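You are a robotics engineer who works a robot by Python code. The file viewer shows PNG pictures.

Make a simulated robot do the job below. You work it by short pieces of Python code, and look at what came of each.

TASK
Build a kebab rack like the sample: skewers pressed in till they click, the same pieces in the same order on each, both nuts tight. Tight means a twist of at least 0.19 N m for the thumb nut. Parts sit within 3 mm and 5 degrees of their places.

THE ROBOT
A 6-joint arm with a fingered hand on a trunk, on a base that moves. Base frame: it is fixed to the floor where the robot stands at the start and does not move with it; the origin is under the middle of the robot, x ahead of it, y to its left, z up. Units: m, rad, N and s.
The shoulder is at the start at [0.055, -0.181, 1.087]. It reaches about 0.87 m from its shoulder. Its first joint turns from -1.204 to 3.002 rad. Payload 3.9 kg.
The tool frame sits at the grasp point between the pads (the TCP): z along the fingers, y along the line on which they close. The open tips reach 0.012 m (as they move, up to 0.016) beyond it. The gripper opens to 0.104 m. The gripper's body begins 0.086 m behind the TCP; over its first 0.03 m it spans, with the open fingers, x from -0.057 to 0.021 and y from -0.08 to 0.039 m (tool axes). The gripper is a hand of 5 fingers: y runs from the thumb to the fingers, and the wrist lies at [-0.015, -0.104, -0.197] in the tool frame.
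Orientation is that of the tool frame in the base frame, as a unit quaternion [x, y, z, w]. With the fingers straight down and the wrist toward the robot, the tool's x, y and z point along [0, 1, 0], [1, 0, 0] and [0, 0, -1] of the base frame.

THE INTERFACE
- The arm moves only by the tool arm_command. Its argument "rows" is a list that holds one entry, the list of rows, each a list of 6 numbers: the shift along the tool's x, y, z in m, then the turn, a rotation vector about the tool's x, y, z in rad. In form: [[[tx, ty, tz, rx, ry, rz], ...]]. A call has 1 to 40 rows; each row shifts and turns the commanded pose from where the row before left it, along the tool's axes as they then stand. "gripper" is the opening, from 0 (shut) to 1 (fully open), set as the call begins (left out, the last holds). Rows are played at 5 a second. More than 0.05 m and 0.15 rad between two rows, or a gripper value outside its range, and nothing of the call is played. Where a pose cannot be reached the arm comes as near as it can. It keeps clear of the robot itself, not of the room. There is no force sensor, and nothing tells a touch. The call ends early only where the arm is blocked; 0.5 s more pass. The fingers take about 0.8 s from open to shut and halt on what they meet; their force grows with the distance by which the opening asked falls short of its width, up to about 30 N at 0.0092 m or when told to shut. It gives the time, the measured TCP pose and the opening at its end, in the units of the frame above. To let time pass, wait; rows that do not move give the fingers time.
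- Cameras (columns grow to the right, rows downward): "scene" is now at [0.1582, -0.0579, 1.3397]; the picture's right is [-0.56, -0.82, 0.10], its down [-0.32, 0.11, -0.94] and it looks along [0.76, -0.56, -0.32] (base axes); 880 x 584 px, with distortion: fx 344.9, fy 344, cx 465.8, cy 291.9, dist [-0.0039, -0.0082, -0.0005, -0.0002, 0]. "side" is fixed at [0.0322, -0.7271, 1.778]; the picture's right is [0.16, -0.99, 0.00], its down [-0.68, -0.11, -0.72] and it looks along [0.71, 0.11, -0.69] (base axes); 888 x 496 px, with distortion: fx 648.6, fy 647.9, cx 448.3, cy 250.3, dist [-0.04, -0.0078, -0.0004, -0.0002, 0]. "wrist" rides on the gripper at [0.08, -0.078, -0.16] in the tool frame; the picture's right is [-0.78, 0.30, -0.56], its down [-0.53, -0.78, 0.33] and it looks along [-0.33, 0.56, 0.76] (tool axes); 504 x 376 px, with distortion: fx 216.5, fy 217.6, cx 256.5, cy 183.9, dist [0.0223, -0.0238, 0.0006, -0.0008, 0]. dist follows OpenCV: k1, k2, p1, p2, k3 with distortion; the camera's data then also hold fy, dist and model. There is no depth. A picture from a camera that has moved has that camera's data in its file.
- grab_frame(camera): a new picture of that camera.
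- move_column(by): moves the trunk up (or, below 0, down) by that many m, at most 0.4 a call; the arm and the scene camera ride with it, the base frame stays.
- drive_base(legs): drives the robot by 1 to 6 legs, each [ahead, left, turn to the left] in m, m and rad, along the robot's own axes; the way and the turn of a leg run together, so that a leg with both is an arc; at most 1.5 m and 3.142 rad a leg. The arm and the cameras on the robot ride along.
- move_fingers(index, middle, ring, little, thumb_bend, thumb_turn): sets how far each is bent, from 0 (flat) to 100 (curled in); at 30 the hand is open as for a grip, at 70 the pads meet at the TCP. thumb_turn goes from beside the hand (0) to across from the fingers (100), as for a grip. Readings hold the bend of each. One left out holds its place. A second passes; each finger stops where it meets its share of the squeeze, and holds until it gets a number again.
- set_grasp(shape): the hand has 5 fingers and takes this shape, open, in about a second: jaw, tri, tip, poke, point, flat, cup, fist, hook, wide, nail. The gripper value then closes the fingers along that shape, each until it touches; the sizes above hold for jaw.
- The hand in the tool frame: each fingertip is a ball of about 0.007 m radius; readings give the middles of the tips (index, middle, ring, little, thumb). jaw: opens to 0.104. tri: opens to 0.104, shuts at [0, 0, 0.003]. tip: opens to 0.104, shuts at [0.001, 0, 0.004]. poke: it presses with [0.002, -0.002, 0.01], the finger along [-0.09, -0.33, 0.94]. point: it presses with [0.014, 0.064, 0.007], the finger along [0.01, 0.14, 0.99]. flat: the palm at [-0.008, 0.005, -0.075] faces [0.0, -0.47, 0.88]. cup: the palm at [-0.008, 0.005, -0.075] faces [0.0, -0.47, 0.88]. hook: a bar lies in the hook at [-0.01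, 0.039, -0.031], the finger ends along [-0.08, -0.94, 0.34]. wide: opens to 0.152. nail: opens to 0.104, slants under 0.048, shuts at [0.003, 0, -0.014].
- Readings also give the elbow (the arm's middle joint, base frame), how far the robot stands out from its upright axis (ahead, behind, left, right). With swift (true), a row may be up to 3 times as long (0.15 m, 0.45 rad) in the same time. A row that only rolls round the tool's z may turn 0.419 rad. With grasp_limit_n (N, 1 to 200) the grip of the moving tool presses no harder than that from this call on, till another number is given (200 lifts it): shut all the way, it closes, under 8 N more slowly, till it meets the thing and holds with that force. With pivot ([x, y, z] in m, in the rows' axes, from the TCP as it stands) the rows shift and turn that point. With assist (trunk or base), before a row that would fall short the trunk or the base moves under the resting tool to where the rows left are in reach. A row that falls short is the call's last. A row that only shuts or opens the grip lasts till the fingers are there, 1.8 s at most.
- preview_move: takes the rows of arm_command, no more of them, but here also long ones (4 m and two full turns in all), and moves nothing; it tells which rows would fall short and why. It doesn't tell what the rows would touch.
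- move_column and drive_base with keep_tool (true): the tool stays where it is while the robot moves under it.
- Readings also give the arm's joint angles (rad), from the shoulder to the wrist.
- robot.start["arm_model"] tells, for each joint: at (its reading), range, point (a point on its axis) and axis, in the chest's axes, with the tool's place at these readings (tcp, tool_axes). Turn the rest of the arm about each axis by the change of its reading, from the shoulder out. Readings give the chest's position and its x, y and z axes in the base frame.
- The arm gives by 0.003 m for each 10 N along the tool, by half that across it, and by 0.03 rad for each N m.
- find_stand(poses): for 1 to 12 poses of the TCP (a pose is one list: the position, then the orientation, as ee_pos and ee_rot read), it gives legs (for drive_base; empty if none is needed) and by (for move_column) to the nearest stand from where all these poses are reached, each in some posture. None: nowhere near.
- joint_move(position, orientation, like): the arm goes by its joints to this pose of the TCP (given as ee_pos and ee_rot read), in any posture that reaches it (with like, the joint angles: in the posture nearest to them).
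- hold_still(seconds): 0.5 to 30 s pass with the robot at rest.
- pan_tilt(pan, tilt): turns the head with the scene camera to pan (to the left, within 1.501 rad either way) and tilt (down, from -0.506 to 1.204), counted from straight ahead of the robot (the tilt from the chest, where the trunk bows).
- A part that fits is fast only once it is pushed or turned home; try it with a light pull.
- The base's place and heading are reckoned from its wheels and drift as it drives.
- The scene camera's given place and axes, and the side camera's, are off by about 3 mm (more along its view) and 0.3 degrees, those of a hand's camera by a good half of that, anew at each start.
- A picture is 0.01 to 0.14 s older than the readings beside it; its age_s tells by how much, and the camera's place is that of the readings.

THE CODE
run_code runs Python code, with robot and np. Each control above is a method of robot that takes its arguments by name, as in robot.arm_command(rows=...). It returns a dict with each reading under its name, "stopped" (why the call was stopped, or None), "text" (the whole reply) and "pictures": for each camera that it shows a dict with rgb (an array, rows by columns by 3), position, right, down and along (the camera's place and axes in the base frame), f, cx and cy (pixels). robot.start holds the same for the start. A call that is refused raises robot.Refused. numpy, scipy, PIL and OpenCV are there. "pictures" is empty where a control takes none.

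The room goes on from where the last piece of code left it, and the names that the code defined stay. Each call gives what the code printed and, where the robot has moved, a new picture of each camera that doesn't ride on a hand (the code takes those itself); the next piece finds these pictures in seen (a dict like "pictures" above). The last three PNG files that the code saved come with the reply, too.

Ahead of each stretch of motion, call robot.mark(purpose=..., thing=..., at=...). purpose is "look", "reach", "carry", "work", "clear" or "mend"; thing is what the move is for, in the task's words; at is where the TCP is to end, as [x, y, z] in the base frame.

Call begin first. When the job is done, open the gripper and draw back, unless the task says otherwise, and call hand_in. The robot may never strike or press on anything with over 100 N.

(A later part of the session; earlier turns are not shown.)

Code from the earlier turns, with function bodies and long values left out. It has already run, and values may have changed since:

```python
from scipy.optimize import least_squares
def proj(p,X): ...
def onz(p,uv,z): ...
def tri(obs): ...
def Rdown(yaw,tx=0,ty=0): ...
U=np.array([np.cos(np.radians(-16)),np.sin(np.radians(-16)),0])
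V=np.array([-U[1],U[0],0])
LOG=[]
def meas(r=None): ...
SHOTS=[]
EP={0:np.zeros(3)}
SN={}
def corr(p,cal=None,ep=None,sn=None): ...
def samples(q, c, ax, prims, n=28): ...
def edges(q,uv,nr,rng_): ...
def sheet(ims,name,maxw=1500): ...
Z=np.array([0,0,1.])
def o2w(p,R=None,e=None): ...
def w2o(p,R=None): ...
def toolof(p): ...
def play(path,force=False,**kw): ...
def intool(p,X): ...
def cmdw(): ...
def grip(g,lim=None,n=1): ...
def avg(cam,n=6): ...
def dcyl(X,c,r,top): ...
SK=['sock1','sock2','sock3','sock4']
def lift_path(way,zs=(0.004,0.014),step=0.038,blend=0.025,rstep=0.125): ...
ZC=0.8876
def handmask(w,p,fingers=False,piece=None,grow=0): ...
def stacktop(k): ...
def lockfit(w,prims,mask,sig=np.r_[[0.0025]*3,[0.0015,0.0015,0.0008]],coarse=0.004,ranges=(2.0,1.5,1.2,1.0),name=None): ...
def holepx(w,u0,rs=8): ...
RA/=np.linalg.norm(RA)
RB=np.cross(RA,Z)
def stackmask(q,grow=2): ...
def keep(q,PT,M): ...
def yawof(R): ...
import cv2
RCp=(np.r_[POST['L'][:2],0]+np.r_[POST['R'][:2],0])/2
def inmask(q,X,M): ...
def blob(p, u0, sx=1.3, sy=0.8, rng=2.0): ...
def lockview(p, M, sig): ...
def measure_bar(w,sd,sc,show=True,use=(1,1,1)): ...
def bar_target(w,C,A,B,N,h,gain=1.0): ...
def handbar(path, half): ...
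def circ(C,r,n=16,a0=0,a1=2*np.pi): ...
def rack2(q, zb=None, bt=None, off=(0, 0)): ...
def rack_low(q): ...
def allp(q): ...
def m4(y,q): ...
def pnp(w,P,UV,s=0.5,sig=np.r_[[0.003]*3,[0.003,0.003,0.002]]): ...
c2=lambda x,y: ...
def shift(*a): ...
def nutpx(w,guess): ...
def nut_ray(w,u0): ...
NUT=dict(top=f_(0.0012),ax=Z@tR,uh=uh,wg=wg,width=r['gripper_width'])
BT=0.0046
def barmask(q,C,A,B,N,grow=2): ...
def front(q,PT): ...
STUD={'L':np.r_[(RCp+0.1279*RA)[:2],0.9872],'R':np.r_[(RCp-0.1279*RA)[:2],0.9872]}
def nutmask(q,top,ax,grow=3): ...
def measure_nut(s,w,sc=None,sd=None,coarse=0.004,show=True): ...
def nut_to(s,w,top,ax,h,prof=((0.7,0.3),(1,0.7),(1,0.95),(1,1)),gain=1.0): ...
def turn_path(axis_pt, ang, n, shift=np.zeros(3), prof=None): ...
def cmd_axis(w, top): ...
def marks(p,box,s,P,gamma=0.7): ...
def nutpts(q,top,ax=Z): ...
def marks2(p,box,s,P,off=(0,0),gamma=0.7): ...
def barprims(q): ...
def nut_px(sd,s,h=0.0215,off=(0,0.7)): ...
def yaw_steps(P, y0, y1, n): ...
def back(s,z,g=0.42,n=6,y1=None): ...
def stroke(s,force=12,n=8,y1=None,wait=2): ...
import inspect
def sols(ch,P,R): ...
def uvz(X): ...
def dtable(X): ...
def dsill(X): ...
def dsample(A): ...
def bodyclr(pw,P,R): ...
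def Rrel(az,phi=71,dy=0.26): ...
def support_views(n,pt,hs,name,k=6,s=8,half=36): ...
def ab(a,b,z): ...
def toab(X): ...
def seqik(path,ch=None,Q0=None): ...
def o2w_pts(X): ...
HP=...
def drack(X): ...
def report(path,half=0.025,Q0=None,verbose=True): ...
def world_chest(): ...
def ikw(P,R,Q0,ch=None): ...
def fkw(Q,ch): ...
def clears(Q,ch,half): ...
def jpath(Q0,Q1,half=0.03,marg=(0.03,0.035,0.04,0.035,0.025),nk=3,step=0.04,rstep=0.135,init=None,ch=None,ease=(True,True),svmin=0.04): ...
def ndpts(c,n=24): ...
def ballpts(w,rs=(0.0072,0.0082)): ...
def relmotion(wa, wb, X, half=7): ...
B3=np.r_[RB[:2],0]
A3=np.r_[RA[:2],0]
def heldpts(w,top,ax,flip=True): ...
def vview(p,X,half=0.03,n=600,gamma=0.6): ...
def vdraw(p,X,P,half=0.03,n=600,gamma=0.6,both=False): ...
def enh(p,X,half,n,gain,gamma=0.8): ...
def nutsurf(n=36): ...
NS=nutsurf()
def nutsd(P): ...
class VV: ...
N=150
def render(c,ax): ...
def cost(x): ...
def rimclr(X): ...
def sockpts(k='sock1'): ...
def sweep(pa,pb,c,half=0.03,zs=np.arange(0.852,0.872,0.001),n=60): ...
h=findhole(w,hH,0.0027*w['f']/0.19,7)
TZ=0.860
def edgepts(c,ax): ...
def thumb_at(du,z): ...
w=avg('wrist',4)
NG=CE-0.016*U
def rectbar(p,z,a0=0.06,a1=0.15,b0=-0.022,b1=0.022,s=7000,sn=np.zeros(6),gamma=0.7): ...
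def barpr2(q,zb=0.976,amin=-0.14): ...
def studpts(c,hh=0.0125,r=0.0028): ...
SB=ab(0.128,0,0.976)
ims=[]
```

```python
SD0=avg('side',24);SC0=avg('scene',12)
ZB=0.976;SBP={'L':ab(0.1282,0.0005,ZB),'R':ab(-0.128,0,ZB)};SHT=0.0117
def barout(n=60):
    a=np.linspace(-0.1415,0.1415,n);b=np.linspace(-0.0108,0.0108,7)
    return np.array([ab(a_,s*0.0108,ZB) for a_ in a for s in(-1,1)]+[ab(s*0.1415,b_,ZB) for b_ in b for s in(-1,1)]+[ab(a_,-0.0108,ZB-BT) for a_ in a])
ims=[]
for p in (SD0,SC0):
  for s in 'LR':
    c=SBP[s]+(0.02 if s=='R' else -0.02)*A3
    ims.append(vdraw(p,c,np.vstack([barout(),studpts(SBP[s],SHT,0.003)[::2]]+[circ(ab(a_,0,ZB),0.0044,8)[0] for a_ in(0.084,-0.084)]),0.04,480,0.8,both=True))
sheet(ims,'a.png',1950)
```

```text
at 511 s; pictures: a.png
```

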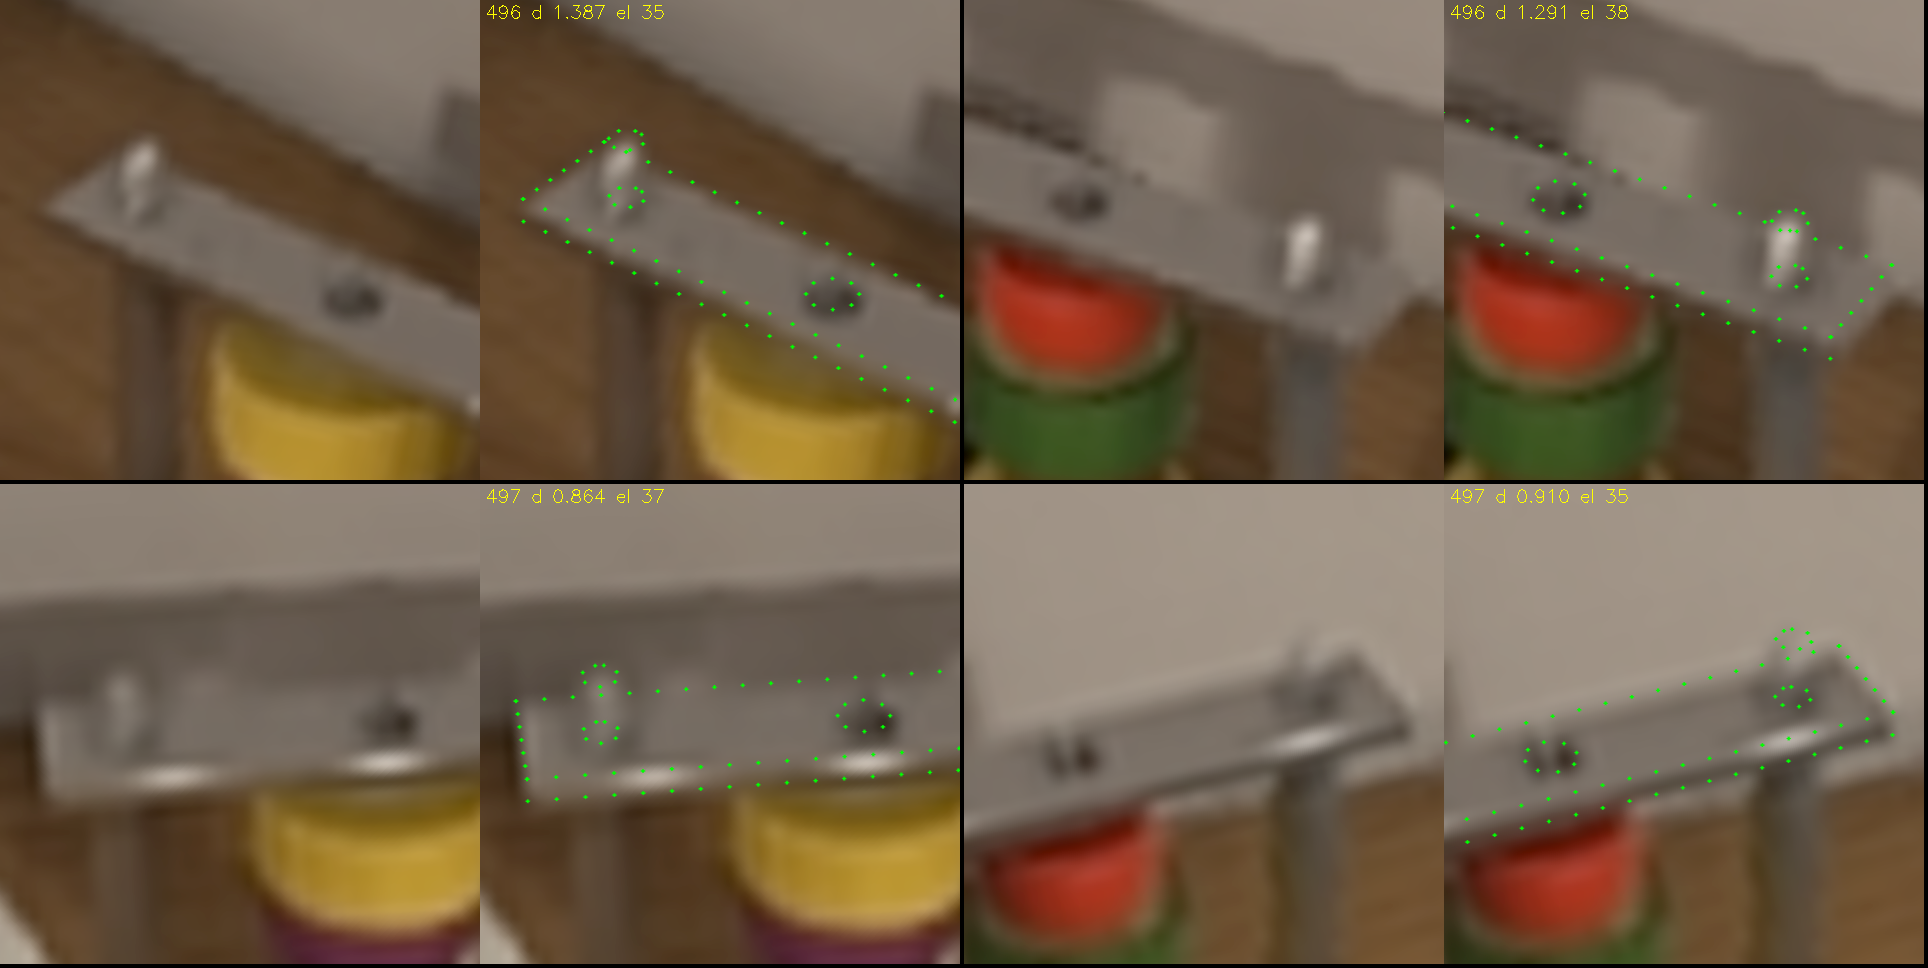

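```python
for s in 'LR': STUD[s]=SBP[s]+[0,0,SHT]
BW=0.0109;BL=0.1417
def lock2d(p,s,mask=None,span=0.13,show=False):
    # pixel offset of a fixed camera's picture against the bar model, near stud s
    q=corr(p,sn=np.zeros(6));sg=1 if s=='L' else -1;C=np.r_[RCp[:2],ZB];a=sg*np.linspace(BL-0.004,BL-span,40)[:,None];b=np.linspace(-0.007,0.007,5)[:,None]
    A_=[(C+a*RA+BW*RB,np.tile(RA,(40,1))),(C+a*RA-BW*RB-BT*Z,np.tile(RA,(40,1))),(C+sg*BL*RA+b*RB-(BT*Z if sg*((q['position']-C)@RA)>BL else 0),np.tile(RB,(5,1))),samples(q,np.r_[STUD[s][:2],0],Z,[('s',0.905,0.958,0.0056,14)])]
    for a_ in(0.084,0.028): A_.append(circ(C+sg*a_*RA,0.0044,10))
    X=np.vstack([a_[0] for a_ in A_]);T=np.vstack([a_[1] for a_ in A_]);uv=proj(q,X)
    if mask is not None: ok=~mask[uv[:,1].round().astype(int),uv[:,0].round().astype(int)];X,T,uv=X[ok],T[ok],uv[ok]
    t2=proj(q,X+T*1e-4)-uv;t2/=np.linalg.norm(t2,axis=1)[:,None];nr=np.c_[t2[:,1],-t2[:,0]];o=np.zeros(2)
    for rg in(1.5,1.0,0.8):
        off,wt=edges(q,uv+o,nr,rg);e=off+nr@o
        o=least_squares(lambda y:np.r_[np.sqrt(wt)*(nr@y-e)/0.25,y/3],o,loss='soft_l1').x
    if show: print('res by group',[(np.round(np.median((e-nr@o)[i0:i1][wt[i0:i1]>0.1]),2) if (wt[i0:i1]>0.1).any() else None) for i0,i1 in((0,40),(40,80),(80,85),(85,99),(99,113),(113,133))])
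    return o
OFFS={s:lock2d(SD0,s,show=True) for s in 'LR'};print(OFFS,lock2d(SC0,'L',show=True),lock2d(SC0,'R',show=True))
for k,a_ in enumerate((0.084,0.028,-0.028,-0.084)):
    u0=proj(corr(SD0),ab(a_,0,ZB))[0];print(a_,(blob(SD0,u0+[0,0.5],1.8,1.0)[0]-u0).round(2))
def barpr3(q):
    C=np.r_[RCp[:2],ZB];rel=q['position']-C;a=np.linspace(-BL+0.003,BL-0.003,110)[:,None];b=np.linspace(-0.009,0.009,12)[:,None];A_=[]
    for sg in(1,-1):
        e=sg*(rel@RB)-BW;vis=e/rel[2]*BT>0.0004
        A_.append((C+a*RA+sg*BW*RB-(BT*Z if vis else 0),np.tile(RA,(110,1))))
        A_.append((C+sg*BL*RA+b*RB-(BT*Z if sg*(rel@RA)>BL else 0),np.tile(RB,(12,1))))
    for a_ in (0.084,0.028,-0.028,-0.084): A_.append(circ(C+a_*RA,0.0044,12))
    M=stackmask(q,3)|barmask(q,C,-RA,RB,Z,3)
    for p in 'LR': A_.append(keep(q,front(q,samples(q,np.r_[STUD[p][:2],0],Z,[('s',0.895,0.967,0.0056,12)])),M))
    return front(q,(np.vstack([a_[0] for a_ in A_]),np.vstack([a_[1] for a_ in A_])))
def meas3(s,w,sd=None,sc=None,zt=0.0012,szt=0.0012,name=None,uh=None):
    SN.pop(w['i'],None);tp,tR=toolof(w);top0=tp+tR@np.array([0.001,0,zt])
    M=handmask(w,w,True,grow=2)|nutmask(corr(w),top0,Z,5)
    lockfit(w,barpr3,M,sig=np.r_[[0.003]*3,[0.0018,0.0018,0.001]],coarse=0.003)
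    f_,uh=nut_ray(w,NUT['uh'] if uh is None else uh);tp,tR=toolof(w);top0=tp+tR@f_(zt);obs=[(corr(w),uh,0.25,'w')]
    if sd is not None:
        u0=proj(corr(sd),top0)[0]+OFFS[s];u_,amp=blob(sd,u0);obs.append((corr(sd),u_-OFFS[s],0.2,'side amp %.0f'%amp))
    if sc is not None:
        o=lock2d(sc,s,handmask(w,sc,True,grow=2)|nutmask(corr(sc),top0,Z,2));q=corr(sc,sn=np.zeros(6));u_,amp=blob(sc,proj(q,top0)[0]+o);obs.append((q,u_-o,0.25,'scene amp %.0f'%amp))
    def f(X,pri=1): return np.r_[np.concatenate([(proj(q,X)[0]-u_)/sg for q,u_,sg,_ in obs]),pri*(((X-tp)@tR)[2]-zt)/szt]
    X=least_squares(f,top0,x_scale=1e-3).x;rel=lambda X:(np.array([(X-SBP[s])@A3,(X-SBP[s])@B3,X[2]-ZB])*1e3).round(1)
    Xf=least_squares(f,top0,x_scale=1e-3,args=(1e-3,)).x if len(obs)>1 else X
    print('nut top vs stud (left, away, over bar) mm: fused',rel(X),'rays only',rel(Xf),'wrist only',rel(top0),'in tool',((X-tp)@tR*1e3).round(1),'res',[(n_,(proj(q,X)[0]-u_).round(2).tolist()) for q,u_,_,n_ in obs])
    if name:
        ims=[vdraw(w,X-[0,0,0.008],np.vstack([barout(),circ(X,0.003,8)[0],circ(X-[0,0,0.001],0.0128,24)[0]]),0.04,640,0.6)]
        for p in(sd,sc):
            if p is not None: ims.append(vdraw(p,X-[0,0,0.008],np.vstack([barout(),X]),0.04,640,0.6))
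        sheet(ims,name,1950)
    return X
SNold=dict(SN)
for args in((434,None,436),(437,None,438),(439,None,440),(441,444,None),(445,447,446),(449,448,None)):
    print(args);meas3('L',*[None if i is None else SHOTS[i] for i in args],name='a.png' if args[0]==445 else None)
```

```text
res by group [np.float64(-0.05), np.float64(-0.25), np.float64(-0.12), np.float64(0.01), np.float64(0.11), np.float64(-0.08)]
res by group [np.float64(-0.01), np.float64(-0.12), np.float64(-0.2), np.float64(-0.18), np.float64(0.36), np.float64(-0.14)]
res by group [np.float64(0.12), np.float64(-0.3), np.float64(0.02), np.float64(0.12), np.float64(0.03), np.float64(0.1)]
res by group [np.float64(0.02), np.float64(0.09), np.float64(-0.03), np.float64(-0.11), np.float64(0.47), np.float64(-0.03)]
{'L': array([0.2045, 0.5156]), 'R': array([0.1247, 0.4526])} [0.165  0.1623] [-0.1761  0.3936]
0.084 [0.37 0.57]
0.028 [0.41 0.57]
-0.028 [0.57 0.66]
-0.084 [0.47 0.6 ]
(434, None, 436)
Traceback (most recent call last):
  File "code308", line 32, in meas3
    lockfit(w,barpr3,M,sig=np.r_[[0.003]*3,[0.0018,0.0018,0.001]],coarse=0.003)
    ~~~~~~~^^^^^^^^^^^^^^^^^^^^^^^^^^^^^^^^^^^^^^^^^^^^^^^^^^^^^^^^^^^^^^^^^^^^
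  File "code146", line 31, in lockfit
    w.setdefault('_c',{});sn0=SN.get(w['i'],np.zeros(6)).copy()*0;q0=corr(w,sn=sn0);X,T=prims(q0);uv=proj(q0,X);H,W=mask.shape
                                                                                        ~~~~~^^^^
  File "code308", line 26, in barpr3
    M=stackmask(q,3)|barmask(q,C,-RA,RB,Z,3)
      ~~~~~~~~~^^^^^
  File "code160", line 6, in stackmask
    uv=proj(q,sil(q,np.r_[FE[SK[k]][:2],ZC+HP*(j+.5)],Z,SH[kd])[0])
                    ~~~~~^^^^^^^^^^^^^^^^^^^^^^^^^^^^
ValueError: all the input arrays must have same number of dimensions, but the array at index 0 has 1 dimension(s) and the array at index 1 has 2 dimension(s)
at 511 s; pictures: none, as the robot has not moved
```

```python
HPTS=HP.copy();HP=0.0192
for fn in ('report','clears'):
    exec(inspect.getsource(globals()[fn]).replace('[HP,','[HPTS,'),globals())
print(ZC,stacktop(0),SK,type(NS),type(N),type(h),type(w))
for args in((434,None,436),(437,None,438),(439,None,440),(441,444,None),(445,447,446),(449,448,None)):
    print(args);meas3('L',*[None if i is None else SHOTS[i] for i in args],name='a.png' if args[0]==445 else ('b.png' if args[0]==441 else ('c.png' if args[0]==439 else None)))
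```

```text
0.8876 0.9643999999999999 ['sock1', 'sock2', 'sock3', 'sock4'] <class 'list'> <class 'int'> <class 'tuple'> <class 'dict'>
(434, None, 436)
lock [-1.7 -0.6  0.6 -0.8  2.3  0.1] n 128 mad 0.25
nut top vs stud (left, away, over bar) mm: fused [-0.4 -2.8 44.4] rays only [-0.5 -3.7 45.6] wrist only [-0.4 -2.3 43.3] in tool [ 1.7 -0.3  0.1] res [('w', [0.16, -0.24]), ('scene amp 47', [0.59, 0.6])]
(437, None, 438)
lock [-0.2 -0.8 -1.4 -0.2  2.2  0.6] n 105 mad 0.21
nut top vs stud (left, away, over bar) mm: fused [-2.3 -2.3 26.9] rays only [-2.5 -3.7 28.8] wrist only [-1.1 -0.8 25.3] in tool [ 2.  -1.9 -0.4] res [('w', [-0.33, 1.1]), ('scene amp 81', [-2.91, -1.26])]
(439, None, 440)
lock [ 0.4 -0.4 -3.8  1.4  0.4  0.1] n 97 mad 0.2
nut top vs stud (left, away, over bar) mm: fused [-0.3 -3.  24.5] rays only [-0.7 -5.4 27.8] wrist only [ 1.1 -0.8 21.8] in tool [ 2.5 -2.  -1.5] res [('w', [-0.22, 0.99]), ('scene amp 73', [-2.67, -0.85])]
(441, 444, None)
lock [-1.1  0.   2.   0.2  0.5 -0.1] n 47 mad 0.31
nut top vs stud (left, away, over bar) mm: fused [-0.1 -2.9 24.3] rays only [ 0.  -3.1 24.6] wrist only [-1.3 -1.6 21.9] in tool [ 2.9 -1.1 -1.2] res [('w', [-0.13, 0.01]), ('side amp 29', [0.15, -0.0])]
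(445, 447, 446)
lock [ 0.7 -0.2 -1.3 -1.   2.  -0.2] n 36 mad 0.12
nut top vs stud (left, away, over bar) mm: fused [-0.8 -3.9 23.3] rays only [-0.8 -3.9 23.3] wrist only [-0.9 -4.  23.2] in tool [1.7 0.5 1.1] res [('w', [-0.07, -0.14]), ('side amp 35', [-0.33, 0.52]), ('scene amp 25', [0.32, -0.82])]
(449, 448, None)
lock [-0.7  0.8 -2.6 -1.4  0.1  0.1] n 38 mad 0.2
nut top vs stud (left, away, over bar) mm: fused [-1.2 -3.5 24.9] rays only [-1.2 -3.5 25. ] wrist only [-1.5 -3.7 24.4] in tool [2.5 0.1 0.7] res [('w', [0.01, -0.13]), ('side amp 33', [-0.15, 0.13])]
at 511 s; pictures: c.png, b.png, a.png
```

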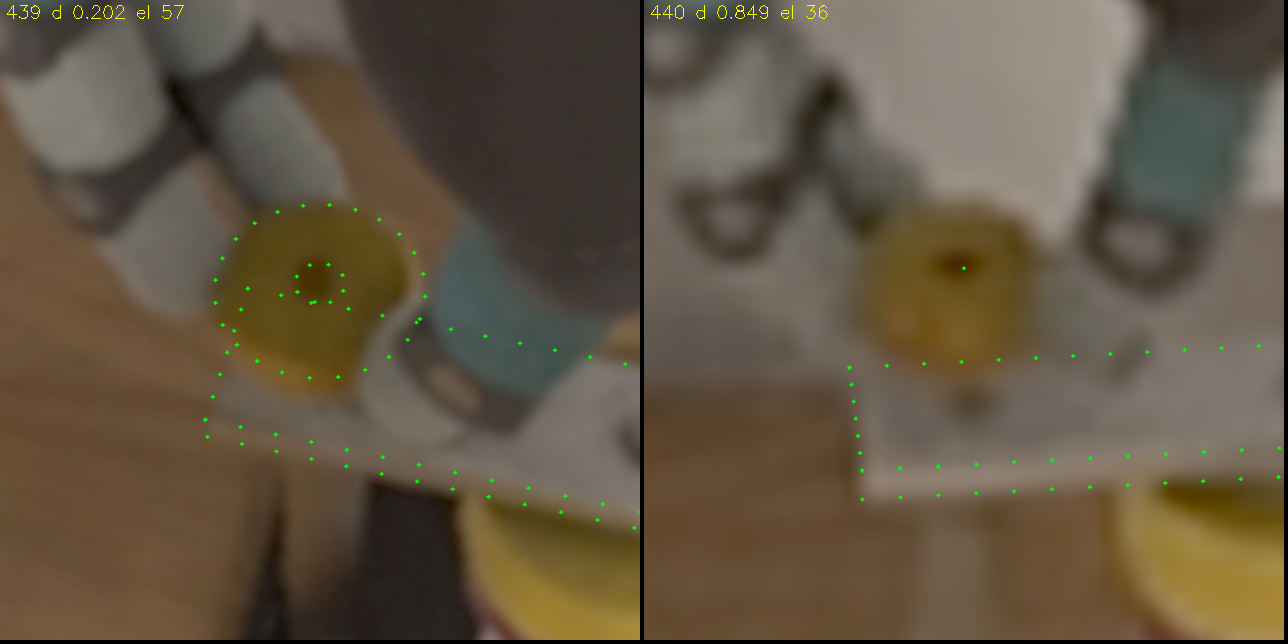

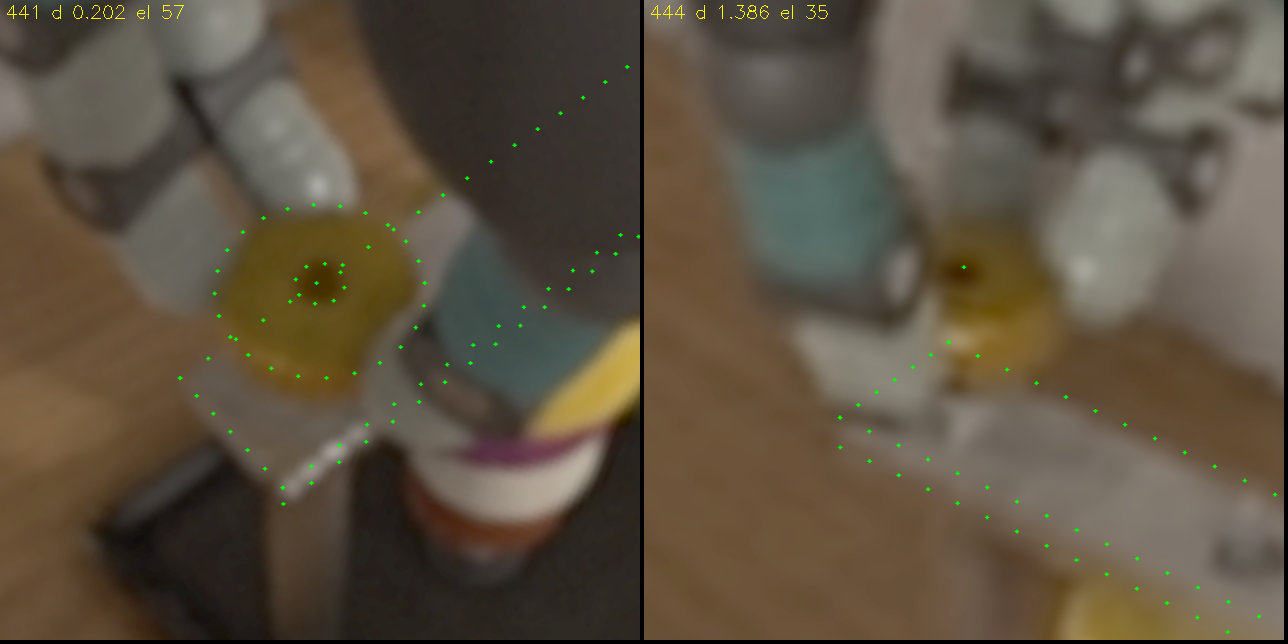

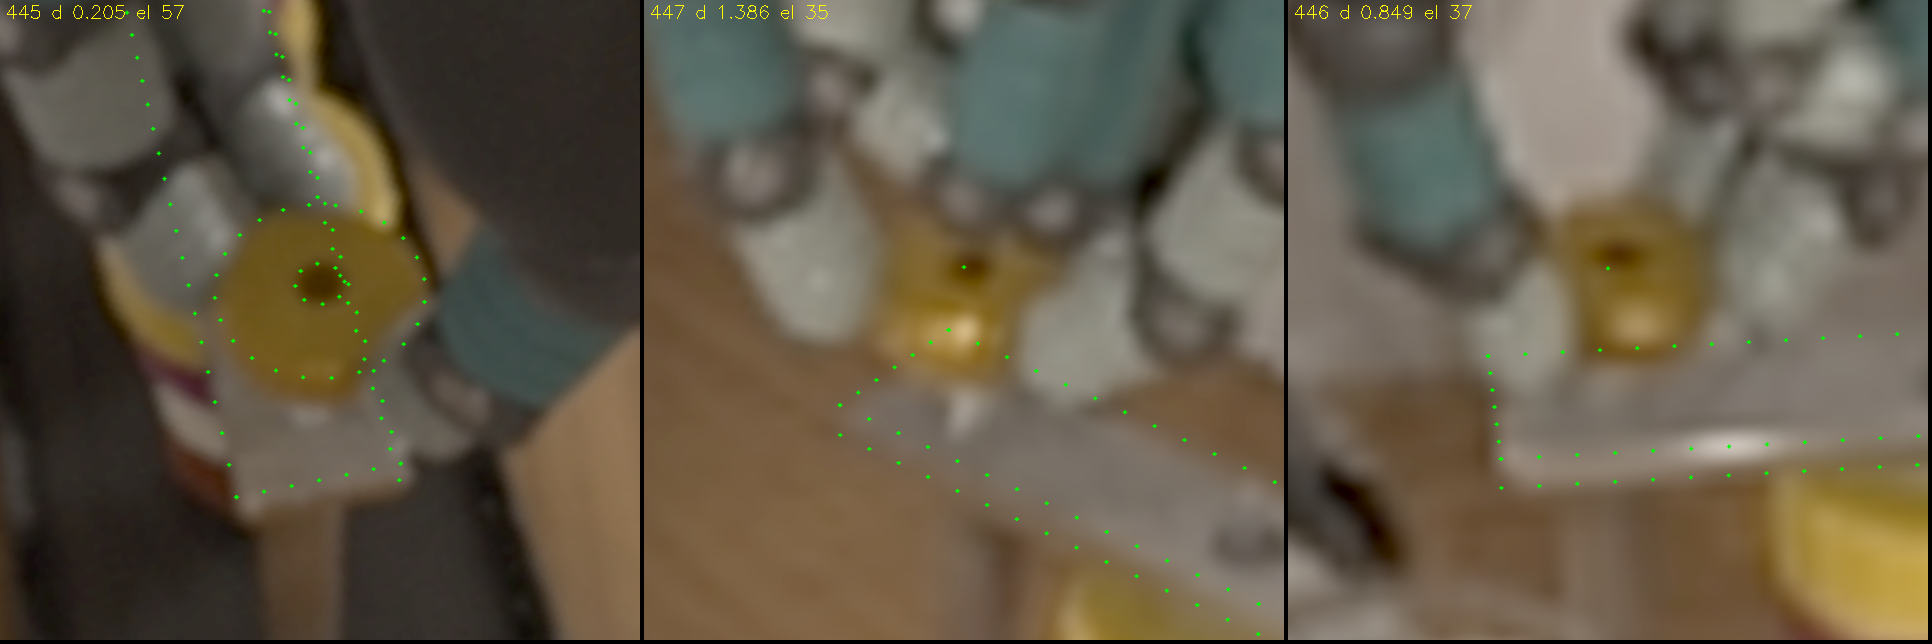

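```python
w=SHOTS[493];u0=proj(corr(w),NG-0.0035*U-0.002*V)[0];uh=holepx(w,u0,3);NU=onz(corr(w),uh,TZ+0.013)
sd=SHOTS[494];us,amp=blob(sd,proj(corr(sd),NU)[0]+[0.2,0.5]);X,e=tri([(corr(w),uh),(corr(sd),us-[0.2,0.5])]);print(uvz(NU),uvz(X),e)
cp,cR=cmdw();tp,tR=toolof(w);RG=Rdown(-8);TOPT=np.array([0.0005,0.0005,0.0005])
PG=NU-RG@TOPT+(cp-tp)*[0.7,0.7,0]+[0,0,0.002]
path=lift_path([(PG+[0,0,0.020],Rdown(2)),(PG+[0,0,0.015],RG)],zs=(0.006,),rstep=0.135,step=0.02,blend=0.004)
_=report(path,0.027,verbose=False)
for p_,R_ in path:
    p_,R_=o2w(p_,R_);H=np.array([[0.009,0.026,0.005,.008],[-0.009,0.026,0.005,.008],[0,-0.026,0.003,.009]]);X=p_+H[:,:3]@R_.T
    print(round(float((dcyl(X,NU,0.013,0.873)-H[:,3]).min()*1e3),1),end=' ')
robot.mark(purpose='reach',thing='thumb nut',at=[round(float(a),4) for a in w2o(PG)])
play(path,force=True,gripper=0.32)
w=avg('wrist',4);sd=avg('side',4)
uh=holepx(w,proj(corr(w),NU)[0],4);NU2=onz(corr(w),uh,TZ+0.013);print(uvz(NU2),intool(w,NU2),w['read']['fingertips'])
def tripts(w):
    tp,tR=toolof(w);q=corr(w);o=[]
    for f,r_ in zip(np.array(w['read']['fingertips'])[[0,1,4]],(0.0072,0.0072,0.0082)):
        c=tp+tR@f;v=c-q['position'];v/=np.linalg.norm(v);e1=np.cross(v,[0,0,1]);e1/=np.linalg.norm(e1);e2=np.cross(v,e1)
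        o+=[c+r_*(np.cos(a)*e1+np.sin(a)*e2) for a in np.linspace(0,6.28,16)]
    return np.array(o)
sheet([vdraw(w,NU2,np.vstack([circ(NU2,0.0128,24)[0],tripts(w)]),0.04,640,0.6,both=True),vdraw(sd,NU2,NU2[None],0.04,640,0.7)],'a.png',1950)
```

```text
[0.8095 0.2467 0.873 ] [0.8081 0.2467 0.8769] [array([ 0.42, -0.01]), array([-0.1 ,  0.13])]
n 9 err 0.0 sv 98.0 lim 0.31 dq 0.12 arm-table/sample/sill/hand-table/rack [ 61.3  47.8 115.5  19.3 148.9]
10.1 8.6 8.3 8.9 9.5 11.3 13.6 11.6 10.5 t=513.0 rows=9 {'err': 0.0, 'sv': 0.098, 'clr': 0.032, 'lim': 0.31, 'dq': 0.12} world [0.8448 0.0151 0.8868] err mm [-1.   2.7 -3.7] mrad [ 1. -2.  1.] w 0.034
[0.8106 0.2471 0.873 ] [0.0011 0.002  0.0149] [[0.0091, 0.0235, 0.0035], [-0.0089, 0.0236, 0.0036], [-0.024, -0.007, -0.0548], [-0.037, -0.0078, -0.0616], [-0.0001, -0.0251, 0.0022]]
at 513 s; pictures: scene, side, a.png
```

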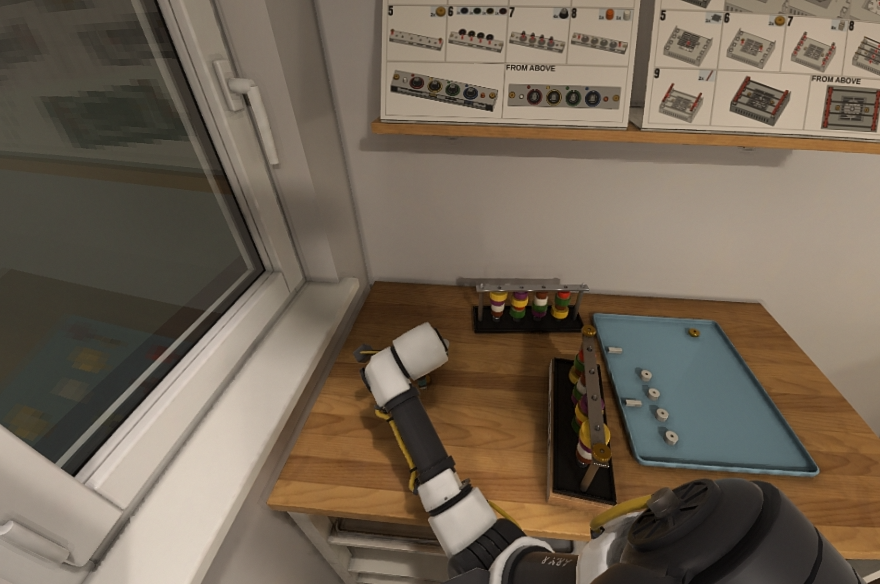

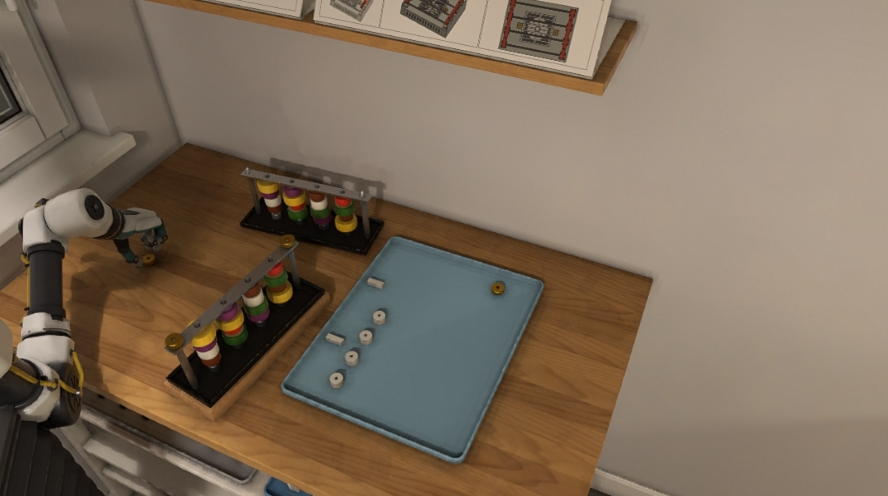

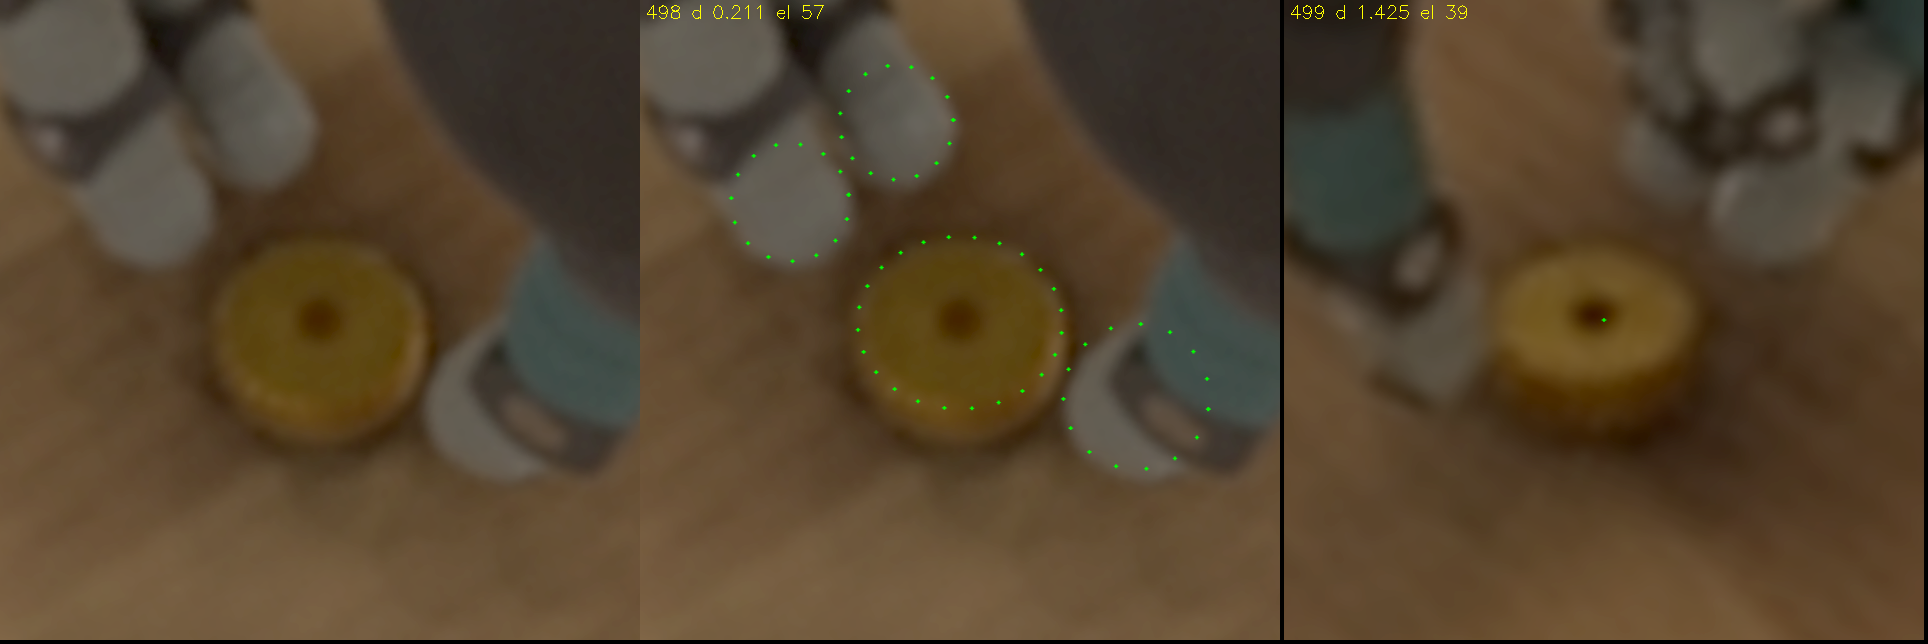

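```python
X,e=tri([(corr(w),uh),(corr(SHOTS[493]),holepx(SHOTS[493],u0,3))]);print(uvz(X),e)
NU3=onz(corr(w),uh,0.8740);cp,cR=cmdw();tp,tR=toolof(w)
d=NU3-(tp+tR@TOPT);print(d*1e3)
play([w2o(cp+d*[a_,a_,z_],cR) for a_,z_ in((0.7,0.3),(1,0.72),(1,1))],force=True)
w=avg('wrist',3);wo=w;uo=holepx(w,(250,224),5);print(uo,intool(w,onz(corr(w),uo,0.874)))
r=grip(0.0,8,n=3)
w=avg('wrist',4);sd=avg('side',4);uh=holepx(w,uo,4);f_,_=nut_ray(w,uh);print(uh,f_(0.0),f_(0.002),o2w(meas()[0]))
tp,tR=toolof(w);NUg=tp+tR@f_(0.0005)
sheet([vdraw(w,NUg,np.vstack([circ(NUg,0.0128,24)[0],tripts(w)]),0.04,640,0.6,both=True),vdraw(sd,NUg,NUg[None],0.04,640,0.7)],'a.png',1950)
```

```text
[0.8103 0.2468 0.8724] [array([-0.26,  0.53]), array([ 0.65, -0.28])]
[  1.159    0.9434 -13.4162]
t=514.0 rows=3 {'err': 0.0, 'sv': 0.1, 'clr': 0.032, 'lim': 0.31, 'dq': 0.02} world [0.8448 0.0147 0.8741] err mm [-2.2  1.3 -3. ] mrad [ 3. -0.  1.] w 0.034
[250.39   223.4345] [0.0013 0.0008 0.0008]
t 515.5 w 0.0199 [64.0, 63.0, 99.0, 100.0, 62.0, 100.0] [[0.0088, 0.0143, 0.0039], [-0.0086, 0.0172, 0.0035], [-0.025, -0.0065, -0.0613], [-0.0356, -0.007, -0.0677], [-0.0002, -0.0171, 0.0032]]
[250.451  225.6799] [ 0.0009 -0.0014  0.    ] [-0.0001 -0.0005  0.002 ] [0.845  0.015  0.8742]
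at 515 s; pictures: scene, side, a.png
```

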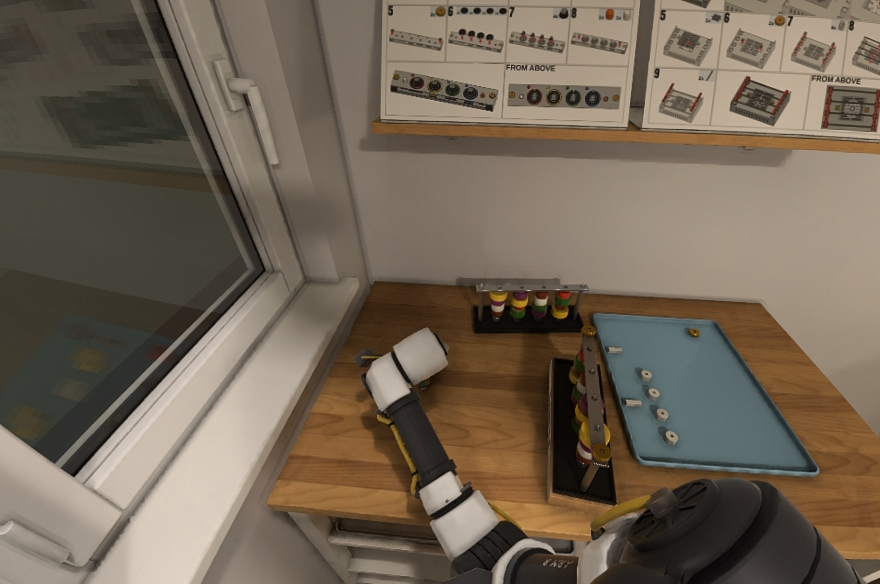

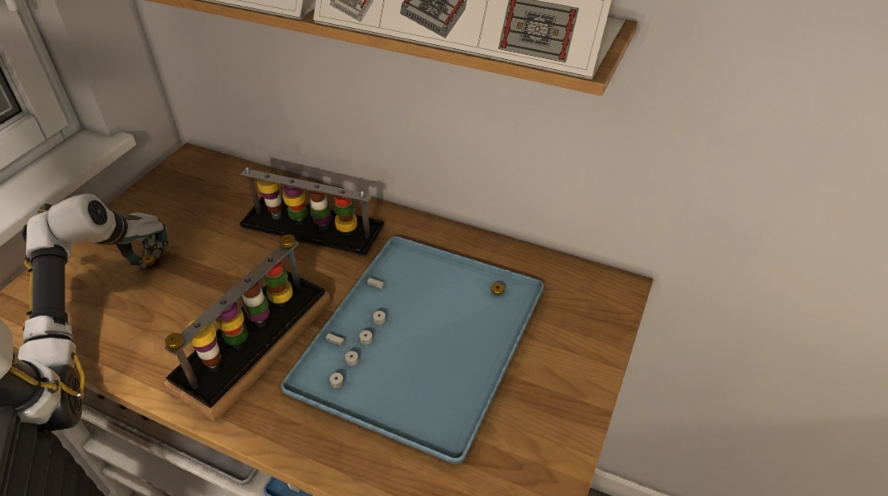

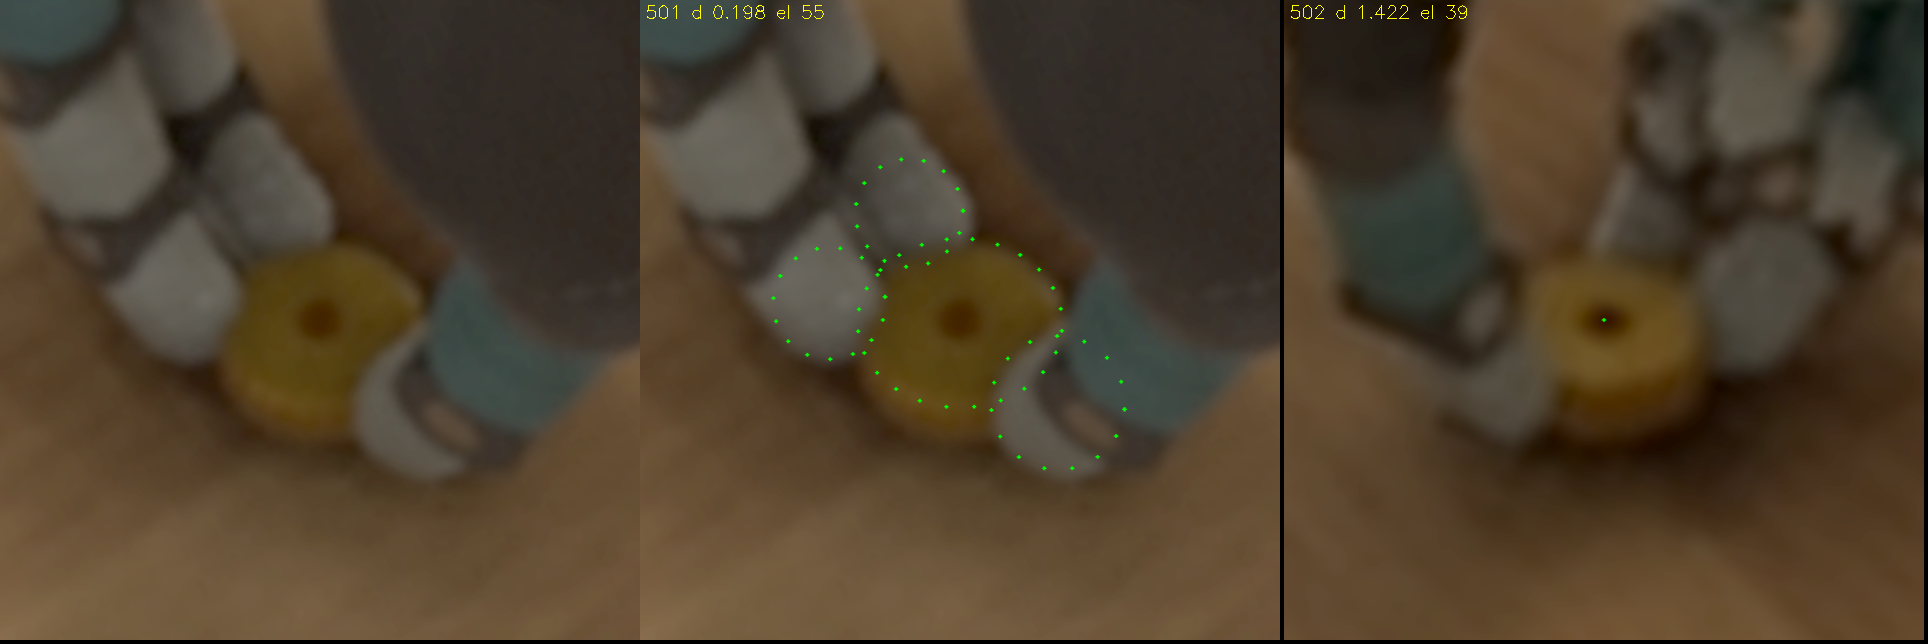

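```python
NUT=dict(uh=uh.copy(),top=f_(0.0005),ax=np.array([0,0,-1.]));WG=w
cp,cR=cmdw();RH=Rdown(-12);PH=ab(0.126,0.002,1.008)
way=[(cp*0.62+PH*0.38+[0,0,0.035],Rdown(-9)),(PH-0.045*U+0.022*V+[0,0,0.018],Rdown(-11)),(PH+[0,0,0.012],RH),(PH,RH)]
path=lift_path(way,zs=(0.004,0.014),step=0.034,blend=0.012)
_=report(path,0.017)
robot.mark(purpose='carry',thing='thumb nut',at=[round(float(a),4) for a in w2o(PH-[0,0,0.012])])
play(path)
w=avg('wrist',5);sd=avg('side',10)
X=meas3('L',w,sd,None,zt=0.0,szt=0.002,name='a.png');print(toab(o2w(meas()[0])),holepx(w,NUT['uh'],4),NUT['uh'])
```

```text
[0.811 0.246 0.881] [ 0.31 -0.09  1.67 -0.41 -1.41  0.51] [  0.   100.42   0.31   0.02  74.79 134.33 114.29   9.88 169.47]
[0.811 0.246 0.891] [ 0.32 -0.09  1.69 -0.41 -1.43  0.5 ] [  0.   100.22   0.31   0.03  76.33 134.54 114.29  19.88 168.98]
[0.821 0.241 0.9  ] [ 0.35 -0.06  1.69 -0.38 -1.46  0.49] [  0.   100.61   0.34   0.03  71.7  123.63 119.27  28.52 157.82]
[0.841 0.231 0.917] [ 0.39  0.01  1.69 -0.32 -1.5   0.49] [  0.   101.01   0.41   0.06  67.05 102.46 129.24  45.79 136.52]
[0.863 0.219 0.936] [ 0.44  0.08  1.67 -0.25 -1.54  0.49] [  0.   100.97   0.47   0.07  69.86  80.7  140.32  64.97 114.96]
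[0.885 0.208 0.955] [ 0.5   0.14  1.65 -0.19 -1.57  0.49] [  0.   100.58   0.44   0.07  80.17  61.82 151.4   84.15  92.88]
[0.908 0.196 0.973] [ 0.55  0.2   1.61 -0.13 -1.58  0.49] [  0.   100.14   0.43   0.06  93.5   46.3  162.84 101.86  75.53]
[0.932 0.183 0.99 ] [ 0.61  0.26  1.56 -0.08 -1.59  0.48] [  0.    99.42   0.42   0.06 108.71  36.07 174.48 118.8   63.01]
[0.956 0.171 1.007] [ 0.67  0.31  1.49 -0.03 -1.58  0.47] [  0.    97.94   0.42   0.07 125.74  34.11 186.13 135.75  48.05]
[0.979 0.158 1.023] [ 0.74  0.36  1.41  0.   -1.57  0.45] [  0.    95.12   0.44   0.08 144.34  40.48 197.85 151.55  40.37]
[1.007 0.144 1.023] [ 0.8   0.39  1.28  0.03 -1.5   0.43] [  0.    90.07   0.51   0.12 160.94  49.81 210.43 151.51  25.06]
[1.025 0.136 1.017] [ 0.83  0.41  1.19  0.04 -1.44  0.41] [  0.    84.73   0.57   0.1  171.08  57.45 218.44 145.43  21.02]
[1.027 0.135 1.008] [ 0.83  0.41  1.17  0.04 -1.41  0.41] [  0.    83.92   0.6    0.03 169.71  55.73 219.64 136.8   13.53]
n 13 err 0.0 sv 84.0 lim 0.31 dq 0.12 arm-table/sample/sill/hand-table/rack [ 67.1  34.1 114.3   9.9  13.5]
t=518.7 rows=13 {'err': 0.0, 'sv': 0.084, 'clr': 0.034, 'lim': 0.31, 'dq': 0.12} world [ 1.0248 -0.1532  1.0057] err mm [ 0.4  0.6 -2.3] mrad [-1. -6.  3.] w 0.0199
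lock [ 0.5 -0.2 -1.5  0.2 -0.  -0. ] n 30 mad 0.2
nut top vs stud (left, away, over bar) mm: fused [ 0.1  0.7 29.3] rays only [ 0.1  0.7 29.3] wrist only [-0.2  1.  28.8] in tool [ 1.2 -1.9 -0.5] res [('w', [-0.04, 0.02]), ('side amp 29', [0.04, -0.04])]
[0.1266 0.0023 1.0057] [250.3394 225.8049] [250.451  225.6799]
at 519 s; pictures: scene, side, a.png
```

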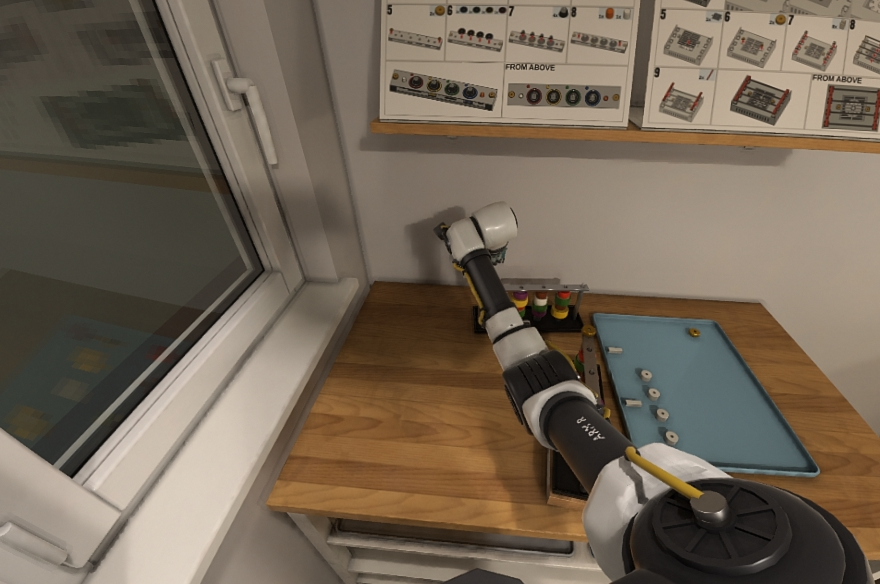

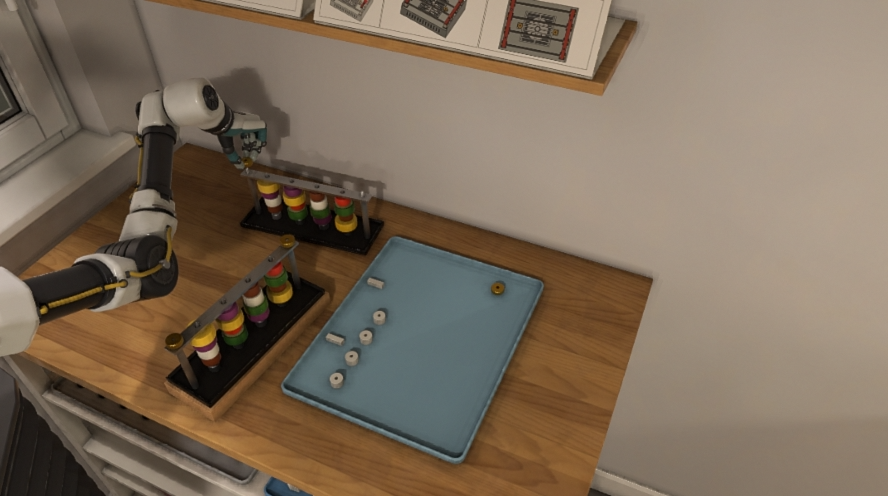

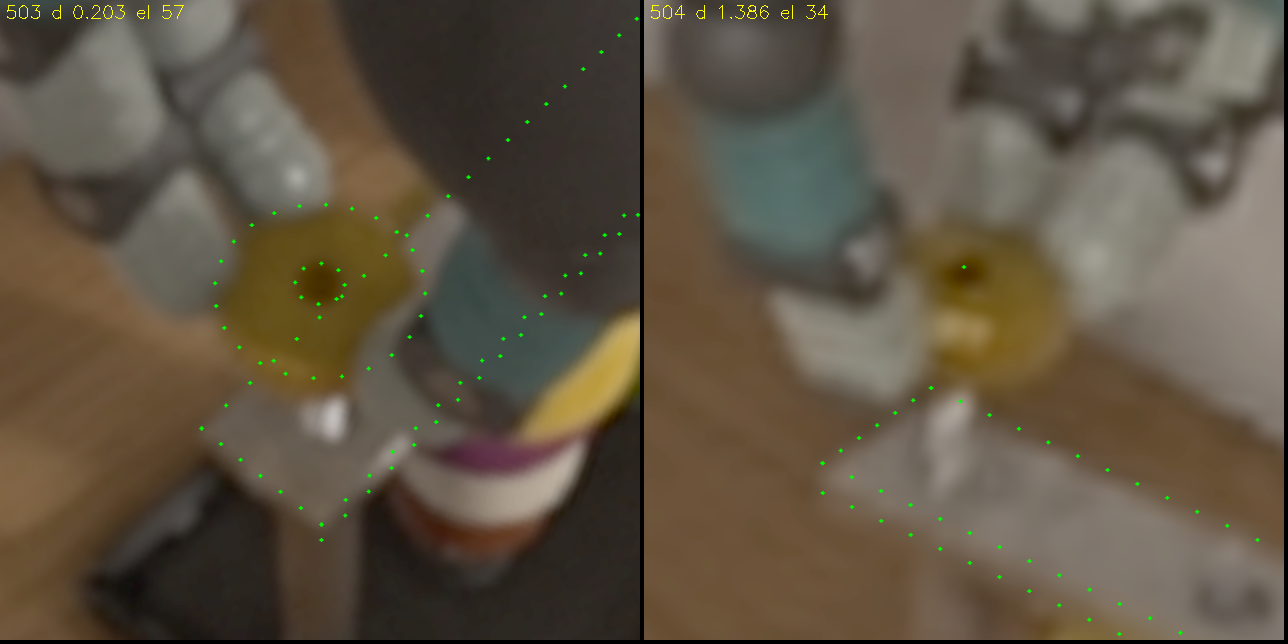

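```python
def nudge(X,s,h,rows=2,gain=1.0):
    cp,cR=cmdw();d=np.r_[(SBP[s]-X)[:2]*gain,ZB+h-X[2]]
    return play([w2o(cp+d*[min(1,(i+1)/max(1,rows-1)),min(1,(i+1)/max(1,rows-1)),(i+1)/rows],cR) for i in range(rows)])
nudge(X,'L',0.0255,2)
w=avg('wrist',5);sd=avg('side',10)
X=meas3('L',w,sd,None,zt=-0.0003,szt=0.002,name='a.png');print(toab(o2w(meas()[0])),holepx(w,NUT['uh'],4),NUT['uh'])
```

```text
t=519.4 rows=2 {'err': 0.0, 'sv': 0.085, 'clr': 0.053, 'lim': 0.59, 'dq': 0.02} world [ 1.0229 -0.1512  1.0019] err mm [-0.8  2.5 -2.3] mrad [ 1. -7.  3.] w 0.0199
lock [-0.1 -0.7  0.7 -0.5 -0.7 -0.1] n 24 mad 0.22
nut top vs stud (left, away, over bar) mm: fused [ 0.7 -0.1 24.8] rays only [ 0.7 -0.1 24.8] wrist only [ 1.1 -0.4 25.8] in tool [ 0.8 -1.4  0.7] res [('w', [-0.11, 0.1]), ('side amp 25', [0.12, -0.19])]
[0.1283 0.0001 1.0019] [250.2945 225.7414] [250.451  225.6799]
at 519 s; pictures: scene, side, a.png
```

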